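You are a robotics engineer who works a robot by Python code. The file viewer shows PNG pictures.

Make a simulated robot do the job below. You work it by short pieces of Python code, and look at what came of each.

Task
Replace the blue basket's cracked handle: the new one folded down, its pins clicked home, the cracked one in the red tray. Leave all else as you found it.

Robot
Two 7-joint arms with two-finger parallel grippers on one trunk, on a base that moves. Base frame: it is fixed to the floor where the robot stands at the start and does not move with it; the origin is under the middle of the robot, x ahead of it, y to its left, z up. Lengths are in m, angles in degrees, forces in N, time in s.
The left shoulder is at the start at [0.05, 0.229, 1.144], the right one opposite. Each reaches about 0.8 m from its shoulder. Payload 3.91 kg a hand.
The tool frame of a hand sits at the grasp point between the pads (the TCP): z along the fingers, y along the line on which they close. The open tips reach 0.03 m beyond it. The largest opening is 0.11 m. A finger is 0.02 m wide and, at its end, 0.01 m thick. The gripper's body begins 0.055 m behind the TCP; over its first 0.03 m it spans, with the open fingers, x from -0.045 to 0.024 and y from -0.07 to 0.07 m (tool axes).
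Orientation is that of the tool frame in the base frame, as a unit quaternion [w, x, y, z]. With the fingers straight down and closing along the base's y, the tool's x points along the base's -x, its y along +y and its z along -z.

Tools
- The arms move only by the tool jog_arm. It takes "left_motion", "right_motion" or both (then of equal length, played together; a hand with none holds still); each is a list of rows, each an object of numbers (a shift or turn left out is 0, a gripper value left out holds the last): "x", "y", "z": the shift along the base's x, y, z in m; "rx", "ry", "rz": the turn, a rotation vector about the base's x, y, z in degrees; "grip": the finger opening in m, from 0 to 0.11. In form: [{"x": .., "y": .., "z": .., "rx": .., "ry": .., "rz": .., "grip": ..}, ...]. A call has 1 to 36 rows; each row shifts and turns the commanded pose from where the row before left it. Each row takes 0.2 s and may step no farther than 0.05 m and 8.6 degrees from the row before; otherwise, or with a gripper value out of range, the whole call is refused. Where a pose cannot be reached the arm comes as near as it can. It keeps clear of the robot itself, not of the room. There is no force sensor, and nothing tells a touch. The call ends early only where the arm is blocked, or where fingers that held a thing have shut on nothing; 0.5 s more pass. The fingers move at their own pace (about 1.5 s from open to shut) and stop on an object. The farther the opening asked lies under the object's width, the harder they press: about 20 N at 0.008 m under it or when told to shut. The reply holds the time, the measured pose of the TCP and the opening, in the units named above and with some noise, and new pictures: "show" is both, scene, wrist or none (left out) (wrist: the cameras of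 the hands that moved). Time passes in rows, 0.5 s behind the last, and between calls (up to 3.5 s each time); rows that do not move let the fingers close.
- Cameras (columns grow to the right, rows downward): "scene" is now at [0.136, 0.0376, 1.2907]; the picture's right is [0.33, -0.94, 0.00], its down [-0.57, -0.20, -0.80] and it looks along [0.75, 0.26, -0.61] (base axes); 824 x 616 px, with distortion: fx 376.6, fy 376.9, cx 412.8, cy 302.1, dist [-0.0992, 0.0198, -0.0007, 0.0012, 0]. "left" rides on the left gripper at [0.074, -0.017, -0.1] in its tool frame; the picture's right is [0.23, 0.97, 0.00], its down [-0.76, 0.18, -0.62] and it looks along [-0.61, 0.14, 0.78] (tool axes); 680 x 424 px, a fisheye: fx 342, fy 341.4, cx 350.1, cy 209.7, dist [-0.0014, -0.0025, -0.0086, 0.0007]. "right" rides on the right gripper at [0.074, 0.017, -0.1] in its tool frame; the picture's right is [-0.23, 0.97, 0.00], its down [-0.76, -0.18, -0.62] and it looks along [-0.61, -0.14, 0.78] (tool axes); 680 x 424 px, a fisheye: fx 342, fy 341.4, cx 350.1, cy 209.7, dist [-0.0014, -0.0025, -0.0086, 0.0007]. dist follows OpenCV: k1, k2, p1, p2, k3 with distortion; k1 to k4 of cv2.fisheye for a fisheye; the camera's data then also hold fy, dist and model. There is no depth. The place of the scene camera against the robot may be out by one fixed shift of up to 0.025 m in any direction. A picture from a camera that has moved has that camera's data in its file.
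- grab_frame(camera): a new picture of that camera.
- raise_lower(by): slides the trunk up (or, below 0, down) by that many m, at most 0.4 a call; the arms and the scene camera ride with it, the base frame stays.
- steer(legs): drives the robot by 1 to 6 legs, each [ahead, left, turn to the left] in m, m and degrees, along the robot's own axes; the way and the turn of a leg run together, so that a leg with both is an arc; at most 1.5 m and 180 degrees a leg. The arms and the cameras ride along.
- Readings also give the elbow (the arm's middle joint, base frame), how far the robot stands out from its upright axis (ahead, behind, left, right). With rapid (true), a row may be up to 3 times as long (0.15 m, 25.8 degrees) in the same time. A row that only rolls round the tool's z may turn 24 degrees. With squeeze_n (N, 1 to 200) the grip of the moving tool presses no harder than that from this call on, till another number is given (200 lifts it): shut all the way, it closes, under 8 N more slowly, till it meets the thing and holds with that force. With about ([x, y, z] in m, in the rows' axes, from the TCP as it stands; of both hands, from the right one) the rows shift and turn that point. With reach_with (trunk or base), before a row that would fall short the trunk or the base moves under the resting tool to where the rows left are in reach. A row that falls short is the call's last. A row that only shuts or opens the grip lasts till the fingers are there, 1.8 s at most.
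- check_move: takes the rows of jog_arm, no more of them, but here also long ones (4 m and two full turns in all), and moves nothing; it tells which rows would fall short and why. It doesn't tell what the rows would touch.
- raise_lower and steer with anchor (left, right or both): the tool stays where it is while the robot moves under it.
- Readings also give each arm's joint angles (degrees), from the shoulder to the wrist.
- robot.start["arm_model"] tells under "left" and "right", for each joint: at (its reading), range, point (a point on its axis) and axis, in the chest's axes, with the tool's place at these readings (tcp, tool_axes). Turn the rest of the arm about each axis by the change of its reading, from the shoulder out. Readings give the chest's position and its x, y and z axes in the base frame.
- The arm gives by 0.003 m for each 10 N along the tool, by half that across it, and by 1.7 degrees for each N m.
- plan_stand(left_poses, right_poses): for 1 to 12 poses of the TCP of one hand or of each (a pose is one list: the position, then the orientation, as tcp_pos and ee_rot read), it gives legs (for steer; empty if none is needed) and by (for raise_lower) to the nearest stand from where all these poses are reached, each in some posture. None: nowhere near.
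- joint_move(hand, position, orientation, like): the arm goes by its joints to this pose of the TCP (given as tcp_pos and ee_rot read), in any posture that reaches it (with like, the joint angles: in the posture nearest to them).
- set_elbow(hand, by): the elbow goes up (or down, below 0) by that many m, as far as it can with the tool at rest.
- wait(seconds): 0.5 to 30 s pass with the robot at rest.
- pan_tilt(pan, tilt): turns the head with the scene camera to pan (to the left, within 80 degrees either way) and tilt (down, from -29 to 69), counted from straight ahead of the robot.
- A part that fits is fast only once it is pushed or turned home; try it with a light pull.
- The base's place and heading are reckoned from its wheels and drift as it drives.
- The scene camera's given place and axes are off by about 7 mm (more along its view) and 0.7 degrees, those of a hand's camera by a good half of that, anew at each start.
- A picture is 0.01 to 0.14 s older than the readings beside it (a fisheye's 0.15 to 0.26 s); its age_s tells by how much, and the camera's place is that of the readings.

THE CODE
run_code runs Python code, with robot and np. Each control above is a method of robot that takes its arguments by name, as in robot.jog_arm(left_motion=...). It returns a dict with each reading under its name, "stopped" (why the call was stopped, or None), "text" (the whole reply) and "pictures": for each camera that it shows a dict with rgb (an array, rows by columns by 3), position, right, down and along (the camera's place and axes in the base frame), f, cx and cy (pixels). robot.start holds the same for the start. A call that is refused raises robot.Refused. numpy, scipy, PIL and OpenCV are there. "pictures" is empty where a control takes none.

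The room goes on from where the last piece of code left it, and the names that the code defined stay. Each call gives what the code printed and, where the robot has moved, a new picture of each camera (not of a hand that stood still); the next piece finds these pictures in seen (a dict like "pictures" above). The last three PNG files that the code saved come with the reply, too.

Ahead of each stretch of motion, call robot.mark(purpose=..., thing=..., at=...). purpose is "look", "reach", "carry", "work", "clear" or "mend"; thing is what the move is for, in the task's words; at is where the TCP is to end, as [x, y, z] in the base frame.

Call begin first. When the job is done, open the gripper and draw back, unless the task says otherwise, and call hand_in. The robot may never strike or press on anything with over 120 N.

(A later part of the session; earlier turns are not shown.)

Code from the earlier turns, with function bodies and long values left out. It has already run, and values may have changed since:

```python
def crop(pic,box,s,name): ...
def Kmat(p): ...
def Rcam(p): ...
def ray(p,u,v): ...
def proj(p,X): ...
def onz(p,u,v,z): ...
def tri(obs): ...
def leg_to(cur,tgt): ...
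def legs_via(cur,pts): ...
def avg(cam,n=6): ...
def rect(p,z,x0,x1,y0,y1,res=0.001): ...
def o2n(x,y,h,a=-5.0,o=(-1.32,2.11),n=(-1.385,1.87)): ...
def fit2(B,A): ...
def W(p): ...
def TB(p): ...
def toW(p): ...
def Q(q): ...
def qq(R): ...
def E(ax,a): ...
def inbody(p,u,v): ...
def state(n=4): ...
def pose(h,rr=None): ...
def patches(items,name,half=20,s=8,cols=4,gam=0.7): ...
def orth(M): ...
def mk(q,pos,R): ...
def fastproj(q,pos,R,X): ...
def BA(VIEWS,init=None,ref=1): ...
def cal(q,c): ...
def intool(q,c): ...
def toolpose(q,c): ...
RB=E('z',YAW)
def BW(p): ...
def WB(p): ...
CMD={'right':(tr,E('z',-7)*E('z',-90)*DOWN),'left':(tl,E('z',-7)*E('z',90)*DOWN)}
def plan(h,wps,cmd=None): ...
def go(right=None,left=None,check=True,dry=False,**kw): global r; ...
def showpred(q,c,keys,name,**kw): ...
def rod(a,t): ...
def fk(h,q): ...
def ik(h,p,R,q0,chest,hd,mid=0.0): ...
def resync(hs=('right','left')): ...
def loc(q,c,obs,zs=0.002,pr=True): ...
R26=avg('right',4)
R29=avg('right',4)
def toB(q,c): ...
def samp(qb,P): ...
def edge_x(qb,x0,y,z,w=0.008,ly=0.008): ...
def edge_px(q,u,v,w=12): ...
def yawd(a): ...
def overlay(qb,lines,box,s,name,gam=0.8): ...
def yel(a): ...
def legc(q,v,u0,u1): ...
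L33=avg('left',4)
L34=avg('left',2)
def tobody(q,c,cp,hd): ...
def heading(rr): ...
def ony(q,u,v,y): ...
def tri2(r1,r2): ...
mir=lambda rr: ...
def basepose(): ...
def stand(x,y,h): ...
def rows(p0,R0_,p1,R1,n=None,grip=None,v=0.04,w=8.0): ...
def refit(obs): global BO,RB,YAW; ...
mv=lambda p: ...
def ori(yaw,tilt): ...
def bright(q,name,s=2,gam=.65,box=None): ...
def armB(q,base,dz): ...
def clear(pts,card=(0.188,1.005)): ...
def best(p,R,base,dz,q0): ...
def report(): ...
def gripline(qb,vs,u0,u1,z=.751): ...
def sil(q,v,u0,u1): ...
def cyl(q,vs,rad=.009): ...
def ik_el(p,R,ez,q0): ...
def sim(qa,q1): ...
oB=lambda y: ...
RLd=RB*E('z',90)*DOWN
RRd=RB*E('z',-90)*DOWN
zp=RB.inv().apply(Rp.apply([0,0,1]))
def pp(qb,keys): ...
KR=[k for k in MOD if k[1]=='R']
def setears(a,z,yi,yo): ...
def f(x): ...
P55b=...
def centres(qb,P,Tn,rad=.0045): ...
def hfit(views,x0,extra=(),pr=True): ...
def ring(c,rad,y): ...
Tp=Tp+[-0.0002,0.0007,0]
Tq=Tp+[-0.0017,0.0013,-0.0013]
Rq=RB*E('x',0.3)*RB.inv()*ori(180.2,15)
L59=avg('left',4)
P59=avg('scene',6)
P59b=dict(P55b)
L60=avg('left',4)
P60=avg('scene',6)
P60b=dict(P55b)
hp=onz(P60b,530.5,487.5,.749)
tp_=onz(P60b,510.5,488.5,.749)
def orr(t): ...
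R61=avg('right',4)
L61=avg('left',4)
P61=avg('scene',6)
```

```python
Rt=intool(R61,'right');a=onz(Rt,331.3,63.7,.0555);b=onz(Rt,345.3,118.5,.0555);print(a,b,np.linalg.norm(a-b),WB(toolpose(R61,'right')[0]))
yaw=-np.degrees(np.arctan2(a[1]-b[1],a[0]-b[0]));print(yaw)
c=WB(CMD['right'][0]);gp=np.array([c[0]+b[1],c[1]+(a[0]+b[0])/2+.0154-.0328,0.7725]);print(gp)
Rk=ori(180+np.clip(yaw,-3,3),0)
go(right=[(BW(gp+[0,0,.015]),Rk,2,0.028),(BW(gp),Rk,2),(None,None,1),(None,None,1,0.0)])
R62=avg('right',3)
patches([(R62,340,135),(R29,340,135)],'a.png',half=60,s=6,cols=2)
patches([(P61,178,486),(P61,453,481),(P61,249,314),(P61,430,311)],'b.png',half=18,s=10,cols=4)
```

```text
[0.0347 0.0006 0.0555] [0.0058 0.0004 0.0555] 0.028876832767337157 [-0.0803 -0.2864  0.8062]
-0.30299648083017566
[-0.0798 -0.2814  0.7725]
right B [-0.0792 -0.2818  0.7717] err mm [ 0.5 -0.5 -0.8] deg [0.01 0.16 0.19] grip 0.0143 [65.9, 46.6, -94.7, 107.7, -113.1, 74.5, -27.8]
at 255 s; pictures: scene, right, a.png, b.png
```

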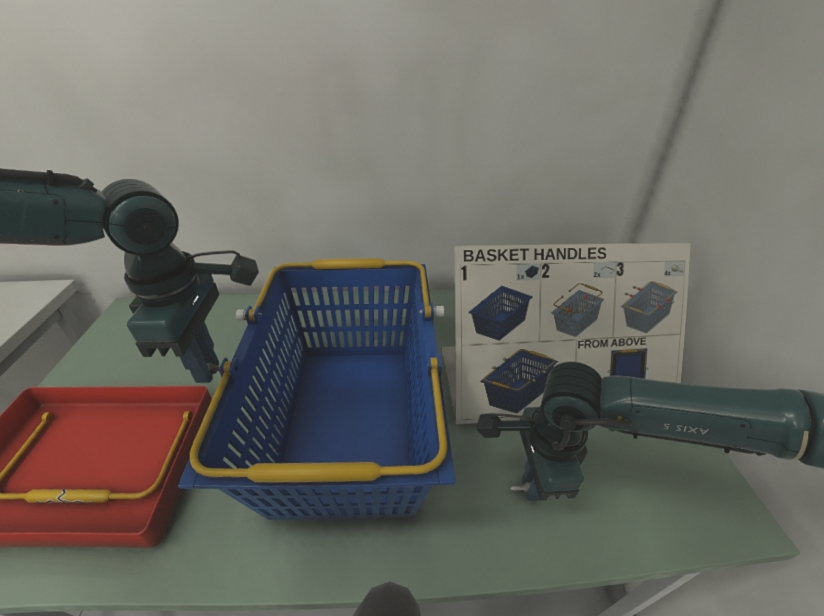

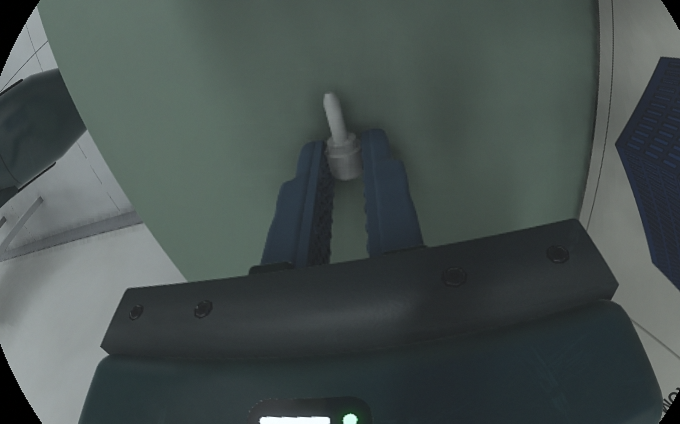

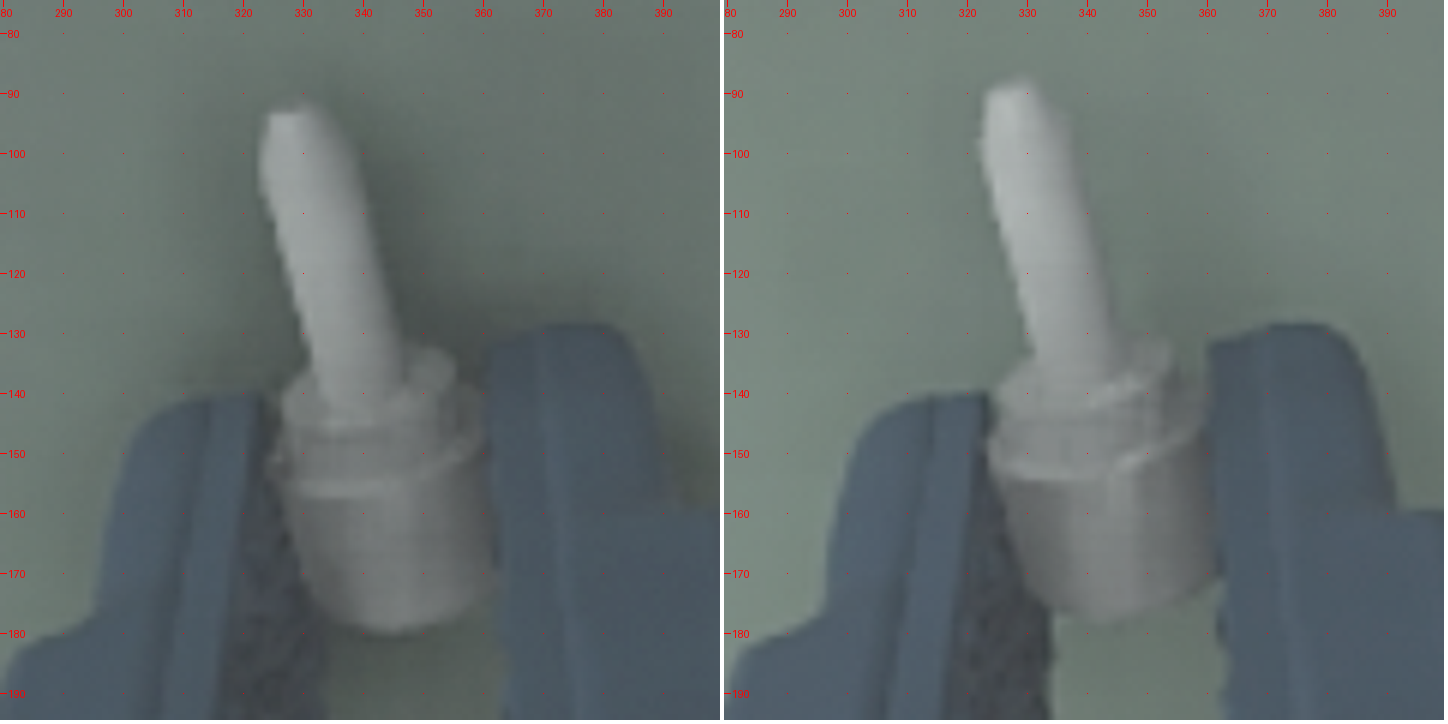

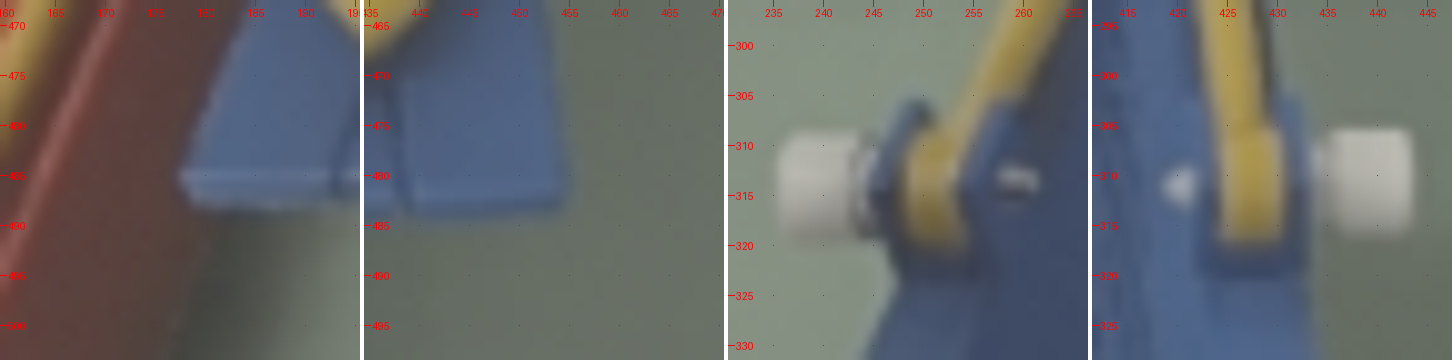

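```python
robot.mark(purpose="carry", thing="right pin", at=BW([0,-0.155,0.9635]).tolist())
go(right=[(BW(gp+[0,0,.04]),Rk,2),(BW([-0.07,-0.275,0.89]),RRd,2),(BW([-0.03,-0.24,0.95]),RRd,2),(BW([0,-0.205,0.9635]),RRd,2),(BW([0,-0.184,0.9635]),RRd,2)])
R63=avg('right',4);P63=avg('scene',6)
R63b=toB(R63,'right')
patches([(R63,320,65,pp(R63b,KR)),(R63,585,50,pp(R63b,KR)),(R63,80,155,pp(R63b,KR)),(P63,455,362)],'a.png',half=45,s=7,cols=2)
```

```text
right B [ 0.0011 -0.1858  0.9635] err mm [ 0.8 -1.9  0. ] deg [-0.01 -0.16 -0.2 ] grip 0.0143 [86.1, 27.5, -83.3, 94.8, -93.2, 95.0, -25.9]
at 257 s; pictures: scene, right, a.png
```

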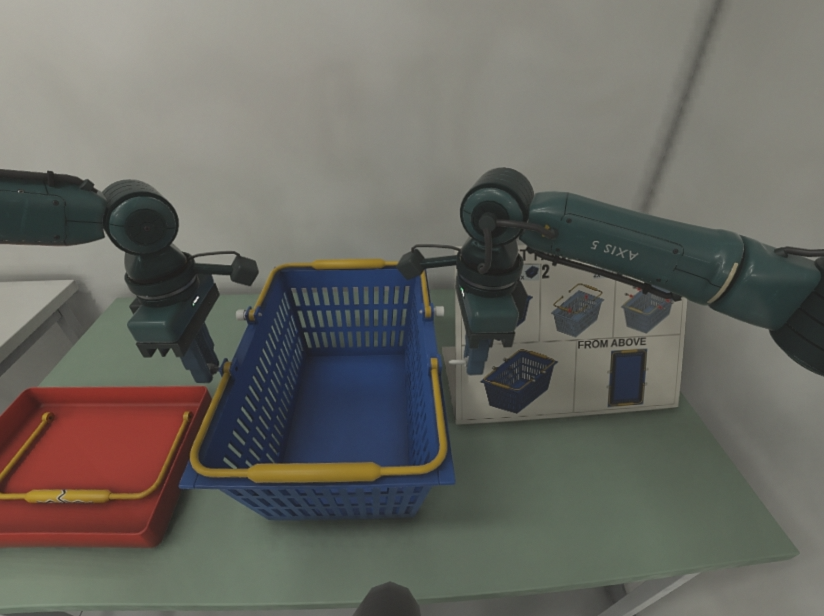

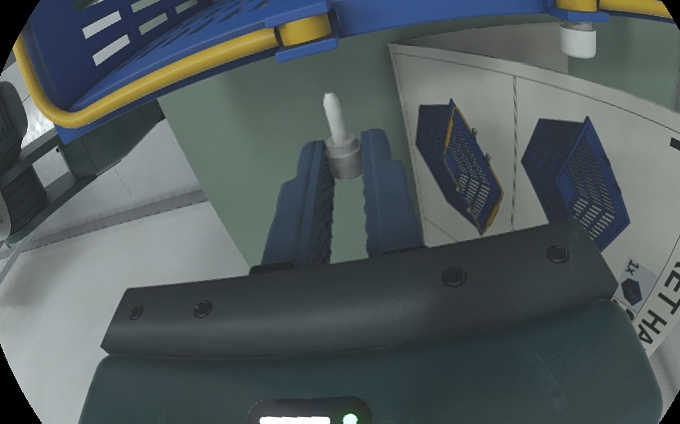

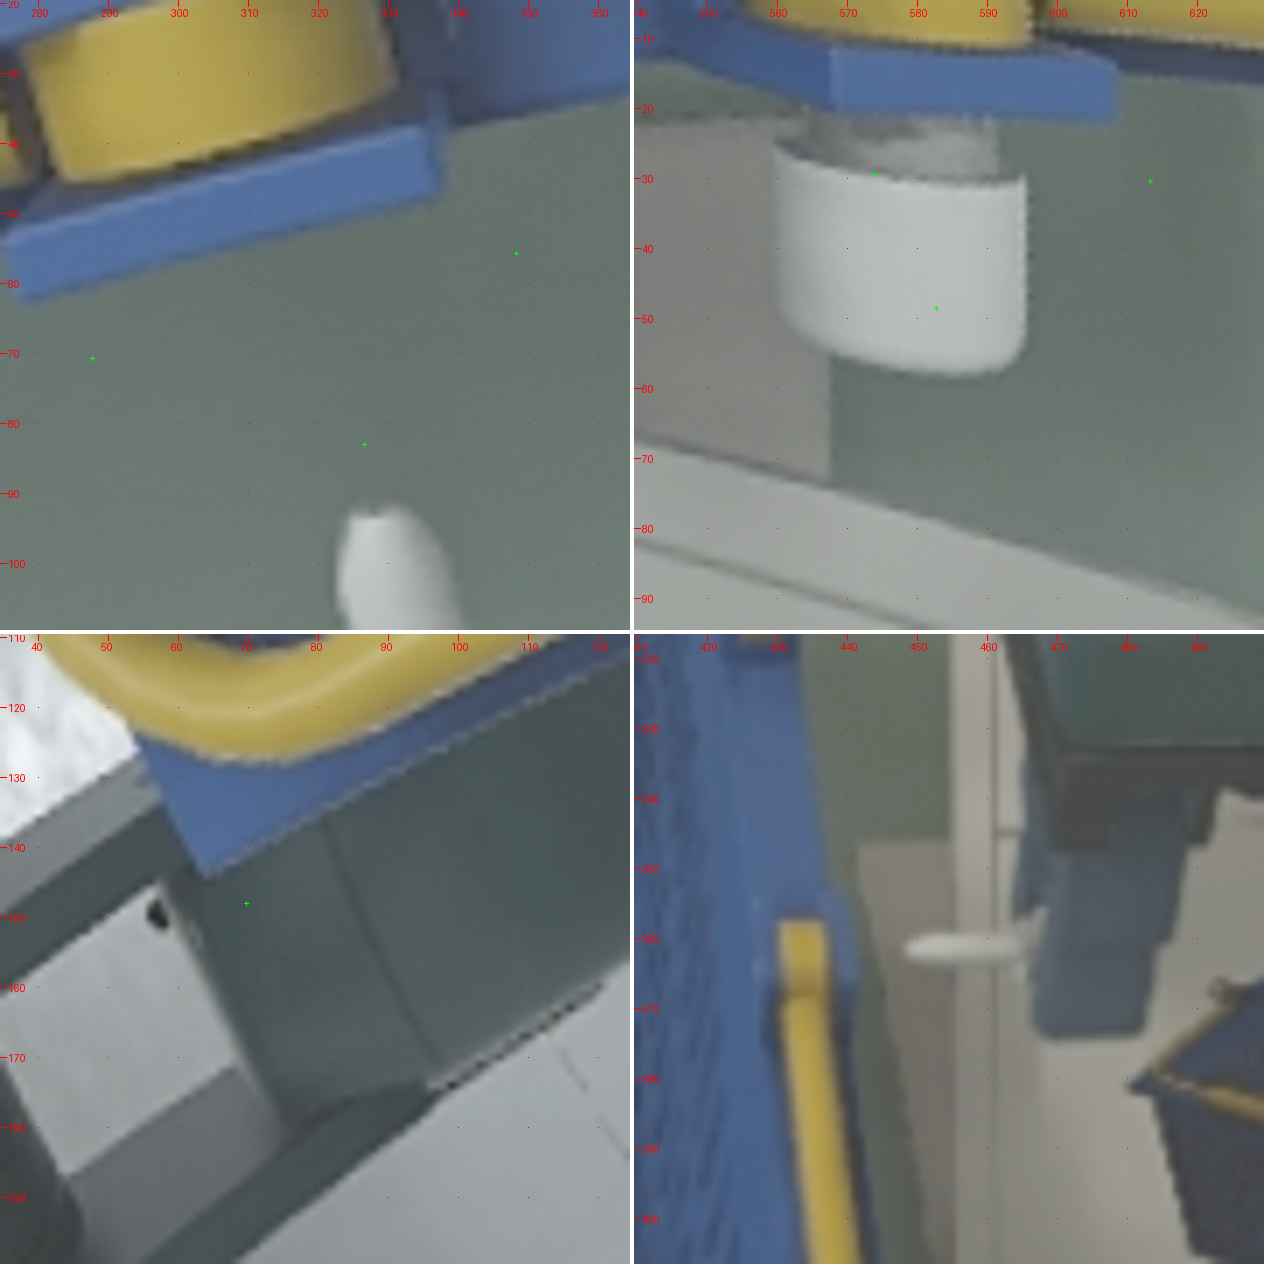

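```python
R63b=loc(R63,'right',{'ERno-':(277.5,62.6),'ERno+':(337.5,47.5),'ERfo-':(567.8,21),'ERfo+':(608.5,22),'CR':(64,144.5)})
P63b=loc(P63,'scene',dict(CL=(177.5,485.3),CR=(455,481),TLf=(261.3,313.6),TRf=(419,311),HLf=(240.7,314),HRf=(438.8,310.7),OL=(235.6,367.8)))
print('tip',tri([(R63b,328.3,93.8),(P63b,448.5,361.3)]))
Rt=intool(R63,'right');pt,Rm=R63b['tool']
for z in(.022,.0235,.025): a=onz(Rt,328.3,93.8,z);print(a,pt+Rm.apply(a))
print('hole px',pp(P63b,[[0,-.14,.9395],[0,-.155,.9395],[0,-.132,.9395]]))
overlay(R63b,[ring((0,.9395),.009,-.128),ring((0,.9395),.009,-.136)]+[[[-.011,-y,.9486],[.011,-y,.9486]] for y in(.1237,.1272,.1368,.1403)]+[[[0,-.14,.9395],[0,-.17,.9395]]],(255,0,375,120),8,'a.png')
```

```text
right shift mm [ 2.6 -3.7 -0. ] rot [ 0.01 -0.05  0.08] res [-0.3  0.6  0.3  0.1  0.1 -0.4 -0.  -0.1 -0.  -0.5]
  tool in basket [ 0.0024 -0.1891  0.9652] x axis [ 0.0024  1.     -0.0002] z axis [ 0.0047 -0.0002 -1.    ]
scene shift mm [ 0.   1.9 -0.1] rot [ 0.   -0.02  0.23] res [ 0.4 -0.3 -0.2  0.1 -0.8  0.2  0.2  0.  -0.2  0.1  0.6 -0.  -0.2  0. ]
tip (array([ 0.0025, -0.1544,  0.9432]), [0.0034, 0.0034])
[0.0312 0.0002 0.022 ] [ 0.0028 -0.1579  0.9432]
[ 0.0307 -0.      0.0235] [ 0.0026 -0.1584  0.9417]
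[ 0.0302 -0.0002  0.025 ] [ 0.0024 -0.1589  0.9402]
hole px [[439.8838 364.2079]
 [451.4203 363.8888]
 [433.7117 364.3736]]
at 257 s; pictures: a.png
```

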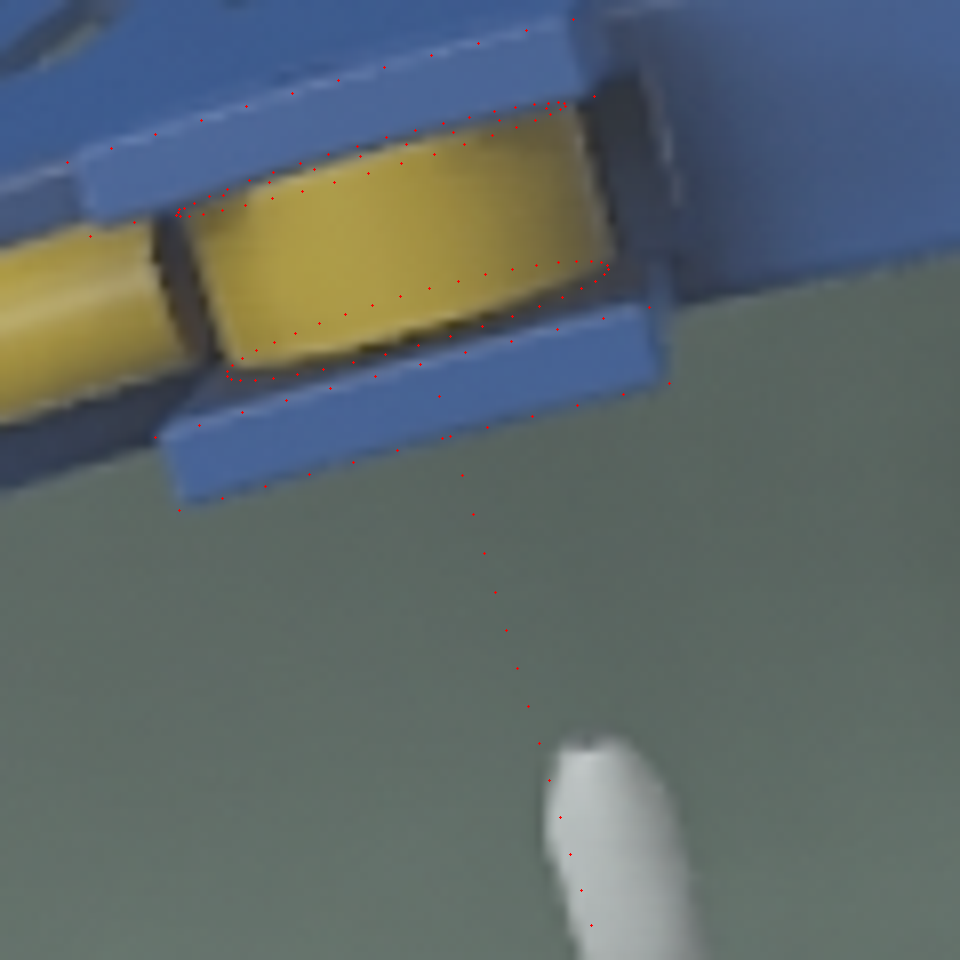

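```python
g=robot.grab_frame(camera='right');print(g['text'],g['pictures']['right']['age_s'])
r=robot.wait(seconds=0.5);print(WB(pose('right')[0]),WB(pose('left')[0]))
R64=avg('right',4);P64=avg('scene',6)
patches([(R64,320,65),(R64,585,50),(R64,80,155),(P64,455,362)],'a.png',half=45,s=7,cols=2)
```

```text
taken 0.242
[ 0.001  -0.1861  0.9635] [0.0005 0.1617 0.9604]
at 258 s; pictures: scene, a.png
```

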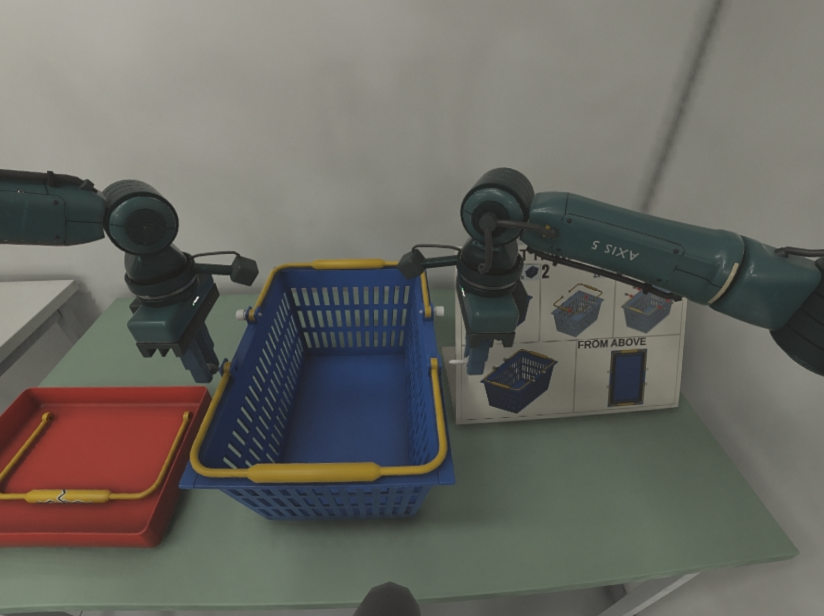

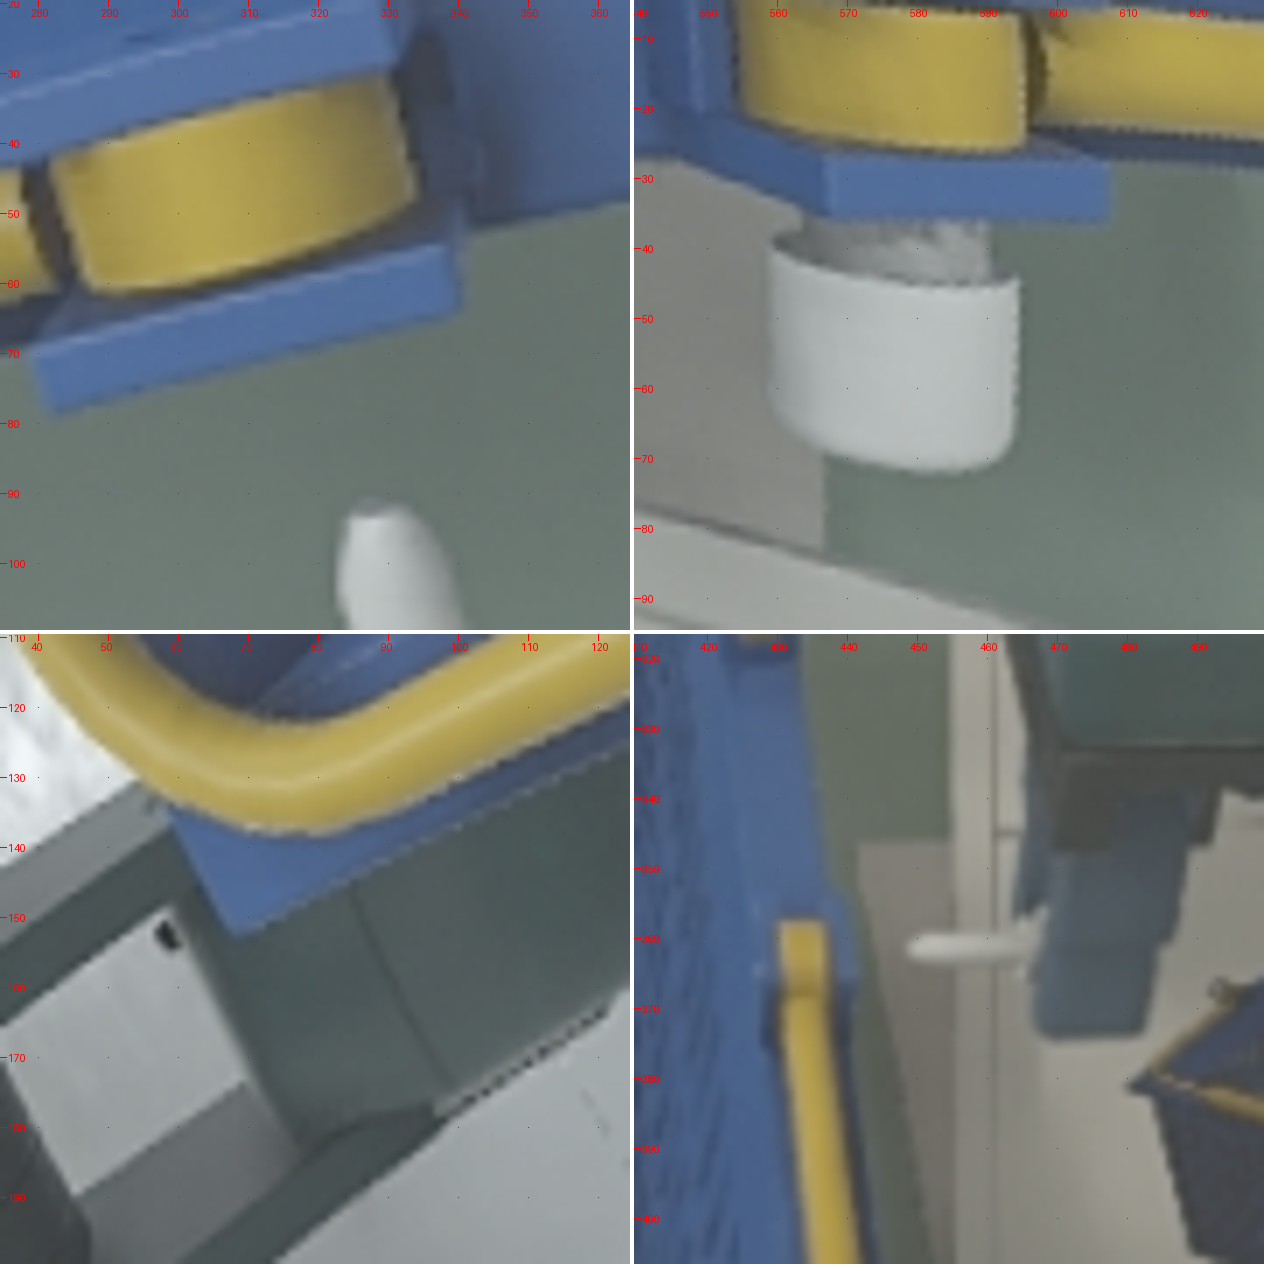

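```python
R64b=loc(R64,'right',{'ERno-':(281.7,79),'ERno+':(340.5,64),'ERfo-':(567.3,36),'ERfo+':(607.3,36),'CR':(68.5,153)})
X,e=tri([(R64b,328.3,93.8),(P63b,449,361.3)]);print('tip',X,e)
pt,Rm=R64b['tool'];X2=pt+Rm.apply(onz(Rt,328.3,93.8,.0235));print(X2)
Xm=(X+X2)/2;c=WB(CMD['right'][0]);cR=c+[-Xm[0],-0.1435-Xm[1],0.9397-Xm[2]];print(cR)
go(right=[(BW(cR),RRd,2),(None,None,1)])
R65=avg('right',4);P65=avg('scene',6)
patches([(R65,320,75),(R65,585,50),(R65,80,155),(P65,455,362)],'a.png',half=45,s=7,cols=2)
```

```text
right shift mm [3.1 2.8 0.1] rot [ 0.01 -0.04  0.12] res [-0.4  0.2  0.4  0.2 -0.1 -0.2  0.1  0.   0.1 -0.3]
  tool in basket [ 0.0028 -0.183   0.9654] x axis [0.0022 1.     0.0008] z axis [ 0.0049  0.0008 -1.    ]
tip [ 0.0029 -0.1522  0.9414] [0.0002, 0.0002]
[ 0.003  -0.1522  0.9419]
[-0.003  -0.1753  0.9615]
right B [-0.0018 -0.1765  0.9619] err mm [ 1.  -1.4  0.4] deg [ 0.08 -0.09 -0.2 ] grip 0.0143 [85.9, 26.6, -83.5, 95.1, -93.4, 94.8, -24.5]
at 259 s; pictures: scene, right, a.png
```

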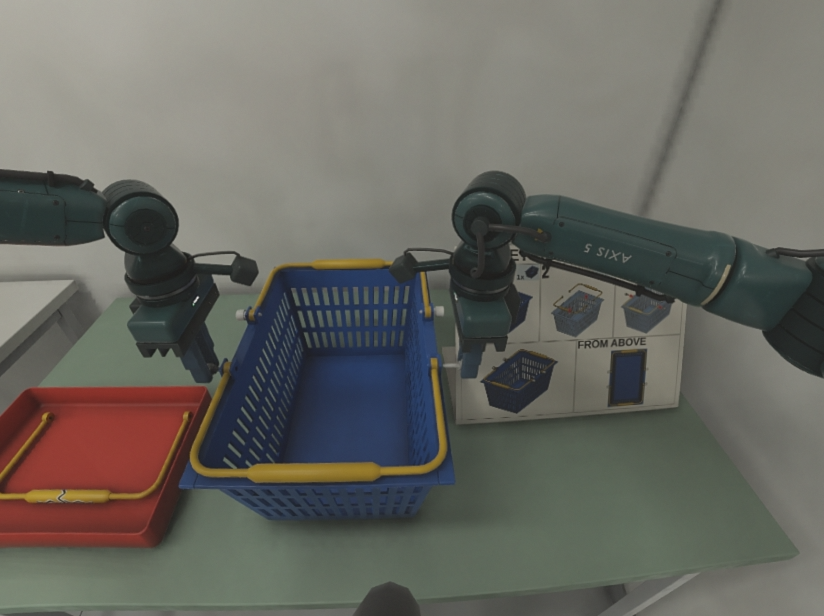

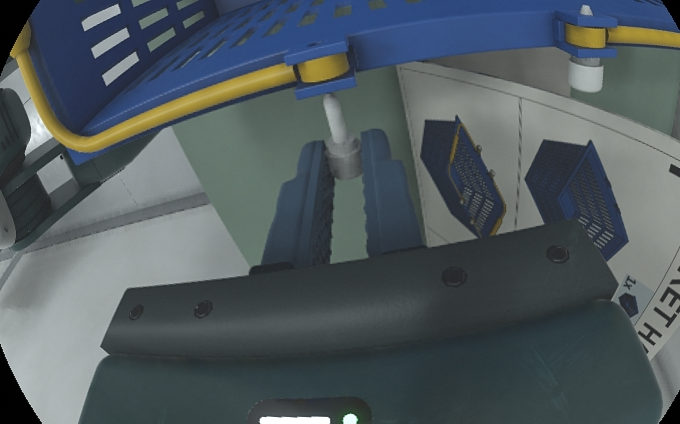

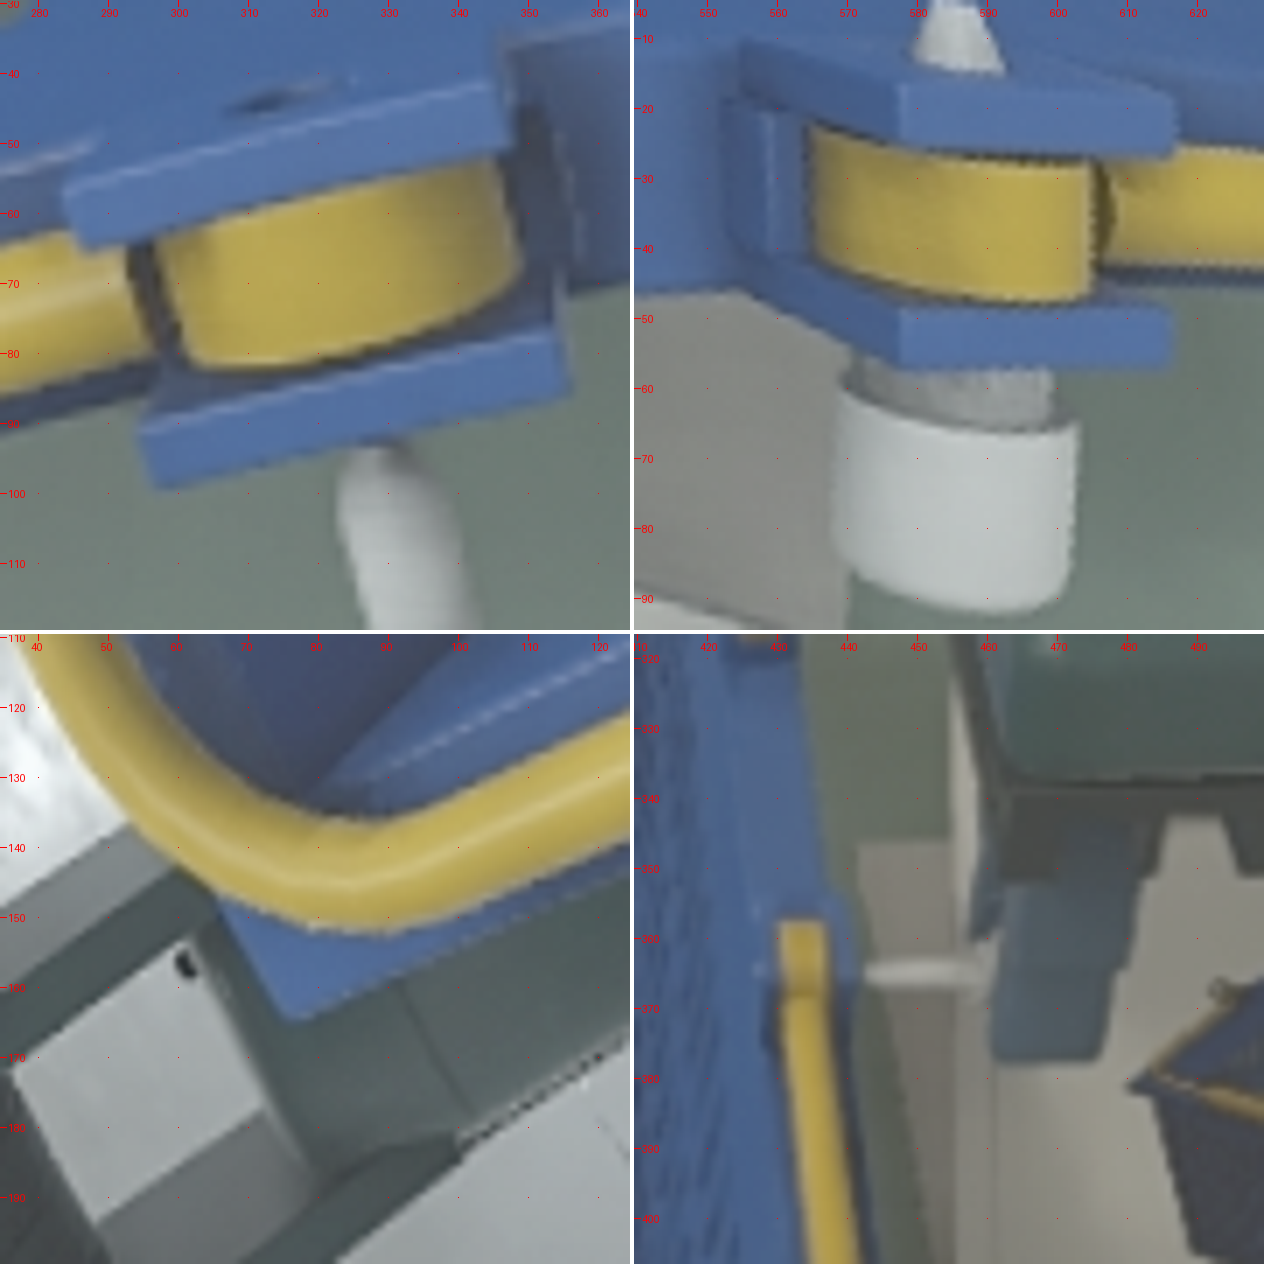

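```python
robot.mark(purpose="work", thing="right pin", at=BW(cR+[0,0.017,0]).tolist())
cR2=cR+[0,0.017,0.0002]
go(right=[(BW(cR2),RRd,7),(None,None,1)])
R66=avg('right',4);L66=avg('left',4);P66=avg('scene',6)
patches([(R66,330,115),(L66,360,115)],'a.png',half=55,s=6,cols=2)
print(WB(pose('left')[0]),WB(CMD['left'][0]))
```

```text
right B [-0.0018 -0.1623  0.962 ] err mm [ 0.7 -4.2  0.3] deg [-0.17 -0.15 -0.27] grip 0.0143 [86.1, 23.8, -83.6, 93.6, -93.5, 95.0, -23.1]
[0.0006 0.1623 0.9605] [-0.0008  0.16    0.9625]
at 260 s; pictures: scene, right, a.png
```

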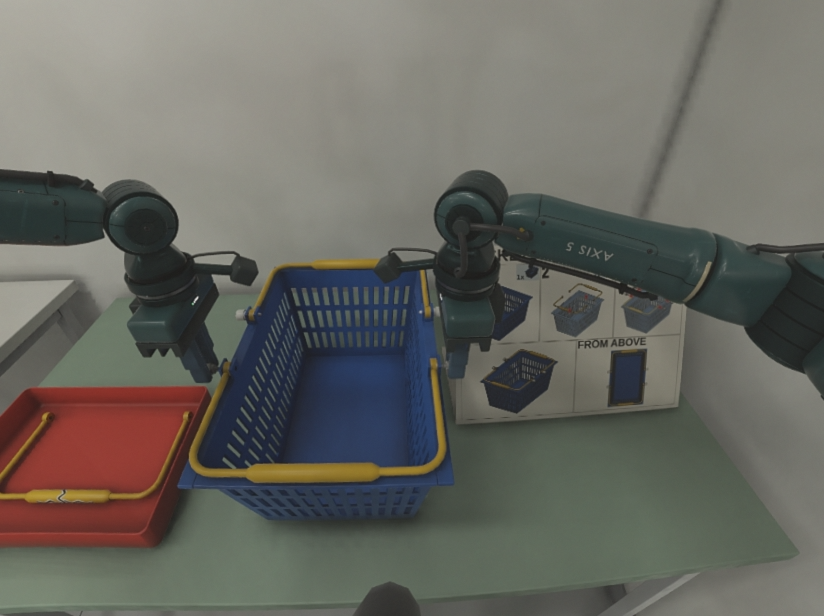

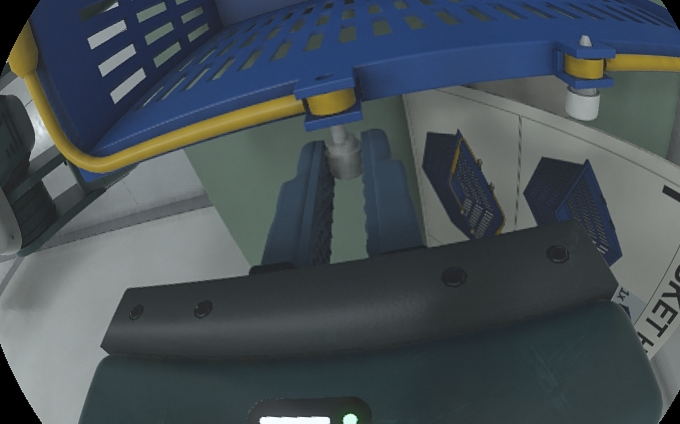

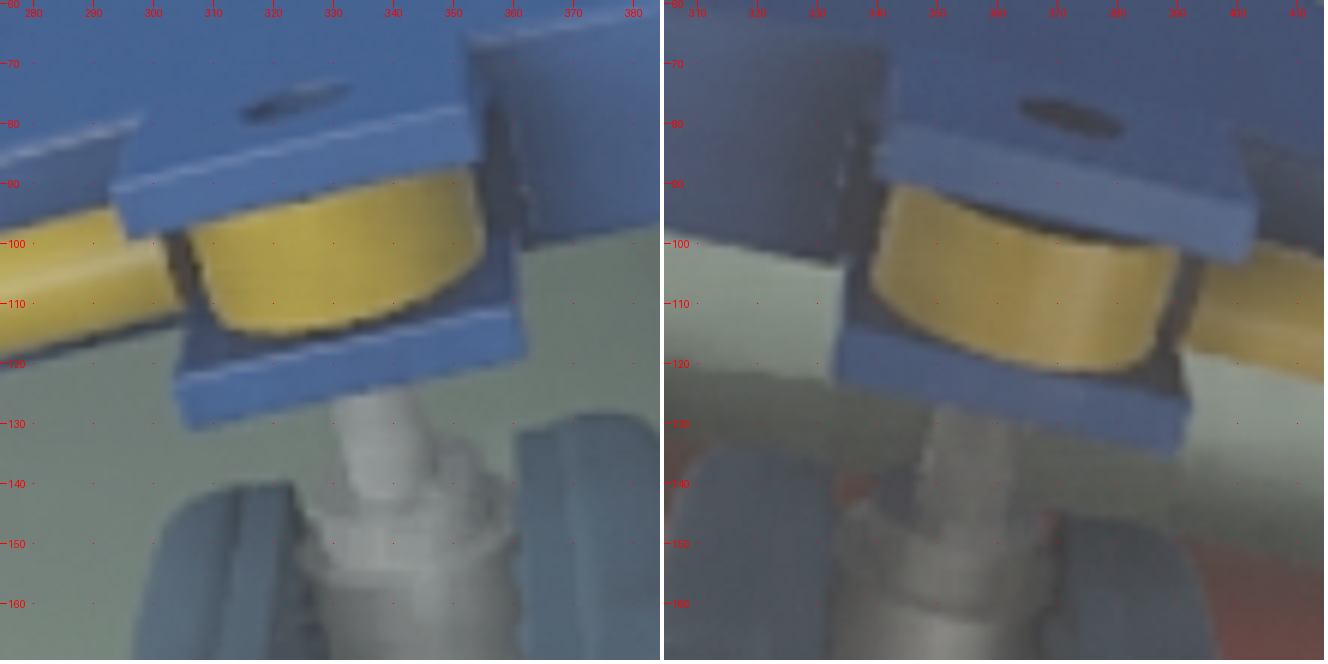

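```python
cL=WB(CMD['left'][0])
robot.mark(purpose="work", thing="new handle's pins", at=BW(cR2+[0,0.012,0]).tolist())
def push(d,n):
    go(right=[(BW(cR2+[0,d,0]),RRd,n),(None,None,1)],left=[(BW(cL+[0,-d,0]),RLd,n),(None,None,1)])
push(0.010,6)
R67=avg('right',4);L67=avg('left',4);P67=avg('scene',6)
patches([(R67,335,130),(L67,360,130),(R26,335,130),(L33,360,130)],'a.png',half=55,s=6,cols=2)
```

```text
right B [-0.0019 -0.1515  0.962 ] err mm [ 0.7 -3.3  0.3] deg [-0.58 -0.21 -0.52] grip 0.0143 [86.2, 22.1, -83.8, 92.7, -93.7, 95.3, -22.3]
left B [-0.001   0.1545  0.9619] err mm [ 0.3  4.5 -0.6] deg [ 0.56 -0.11  0.05] grip 0.0143 [-55.0, 134.8, 44.5, 105.4, 109.3, -67.0, 139.5]
at 262 s; pictures: scene, right, left, a.png
```

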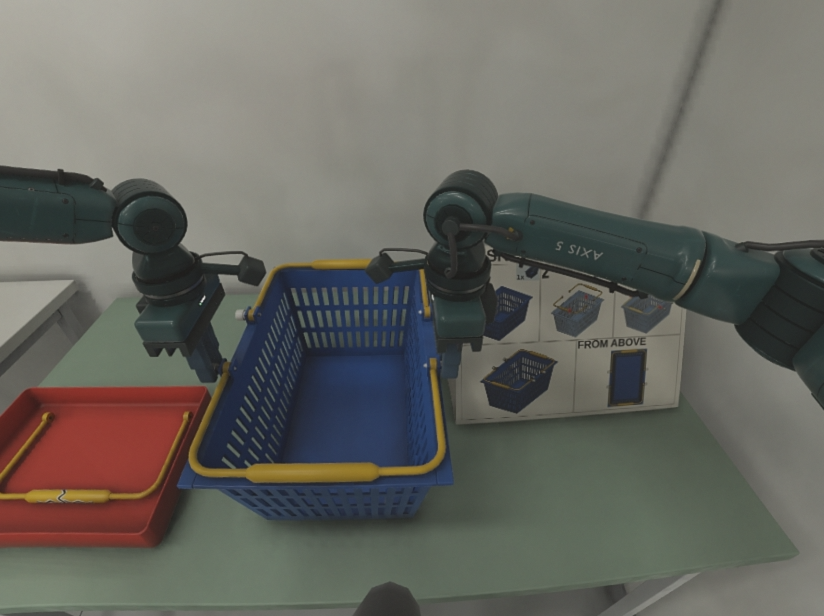

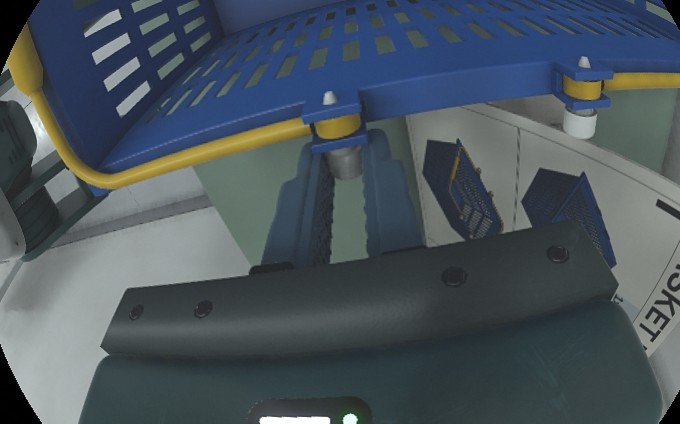

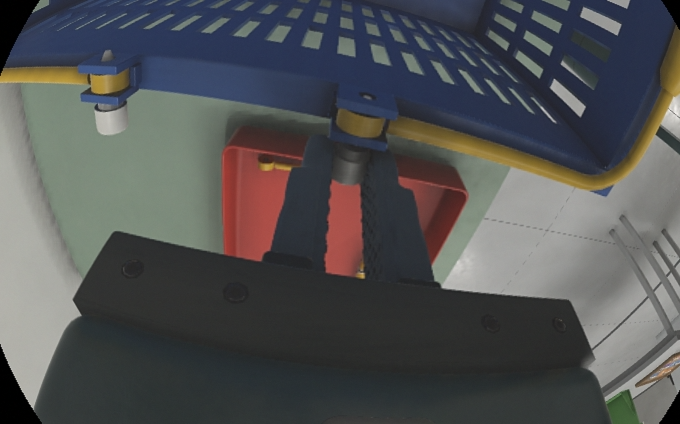

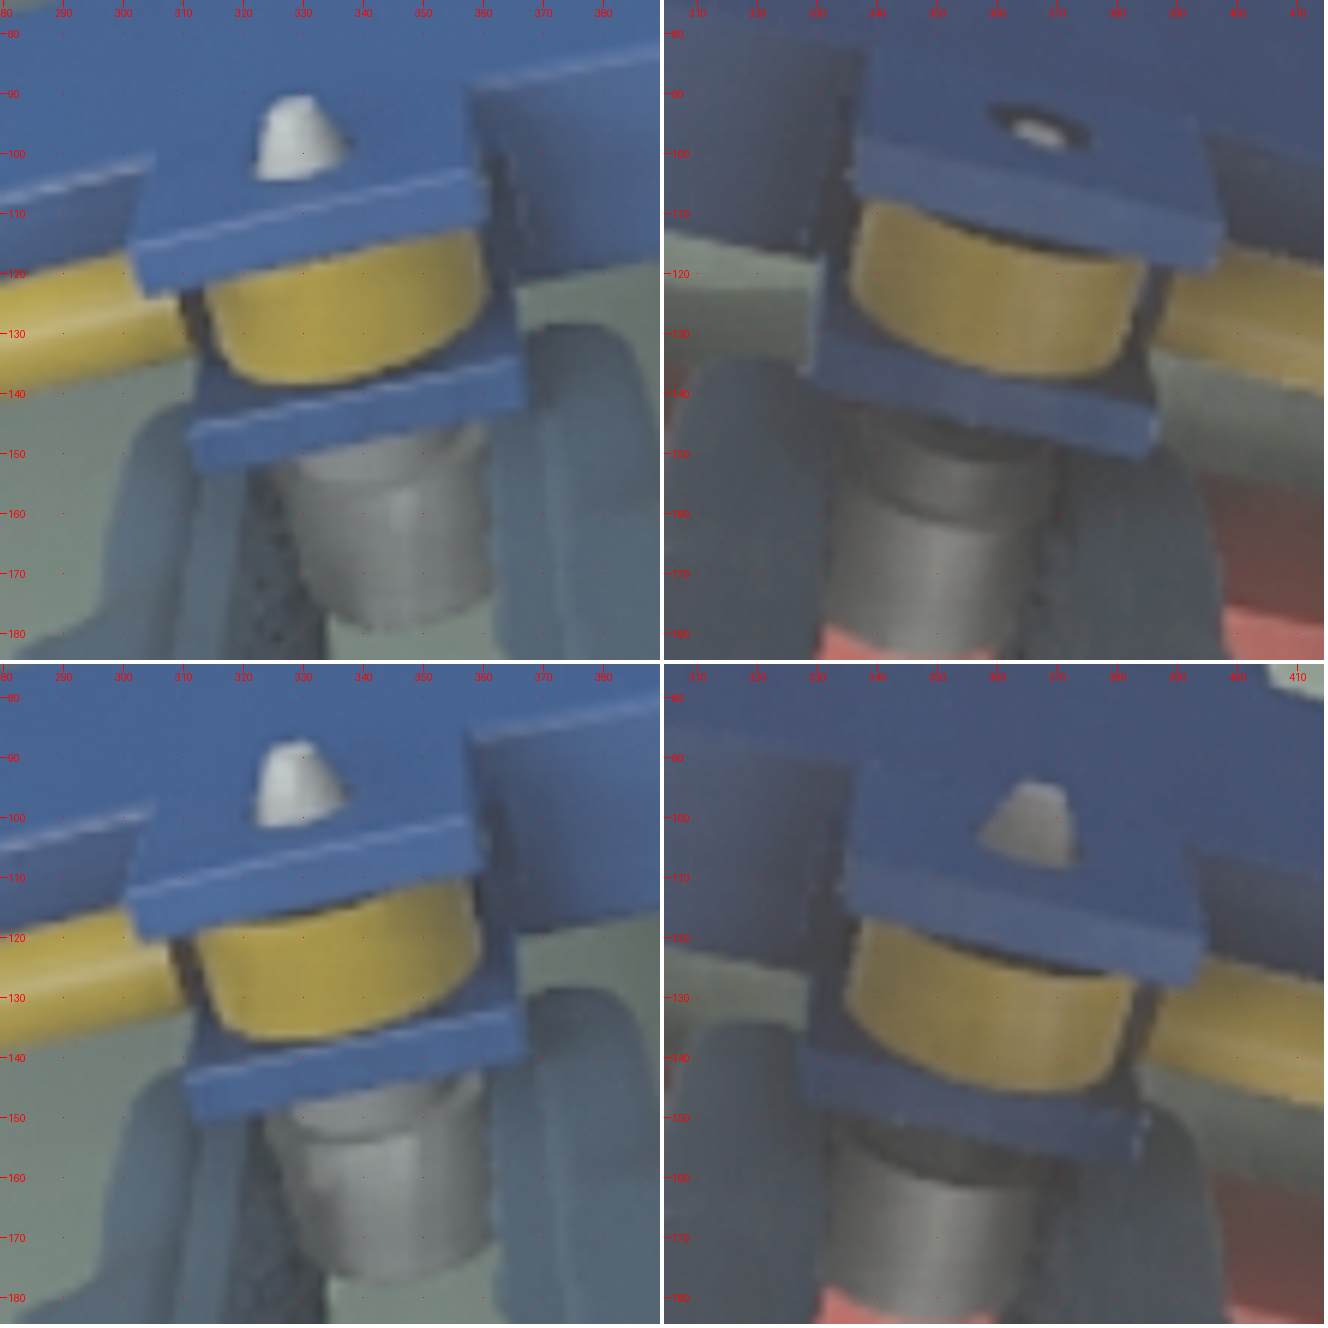

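```python
push(0.0132,3)
R68=avg('right',4);L68=avg('left',4)
patches([(R68,335,130),(L68,360,130),(R26,335,130),(L33,360,130)],'a.png',half=55,s=6,cols=2)
```

```text
right B [-0.0028 -0.1517  0.9625] err mm [-0.7 -6.6  0.8] deg [-0.9  -0.19 -0.68] grip 0.0143 [86.3, 21.8, -83.9, 92.4, -93.8, 95.6, -22.1]
left B [-0.0004  0.1515  0.9604] err mm [ 1.   4.6 -2.1] deg [ 0.72 -0.12 -0.03] grip 0.0143 [-55.2, 135.4, 44.6, 105.2, 109.5, -67.0, 139.8]
at 263 s; pictures: scene, left, a.png
```

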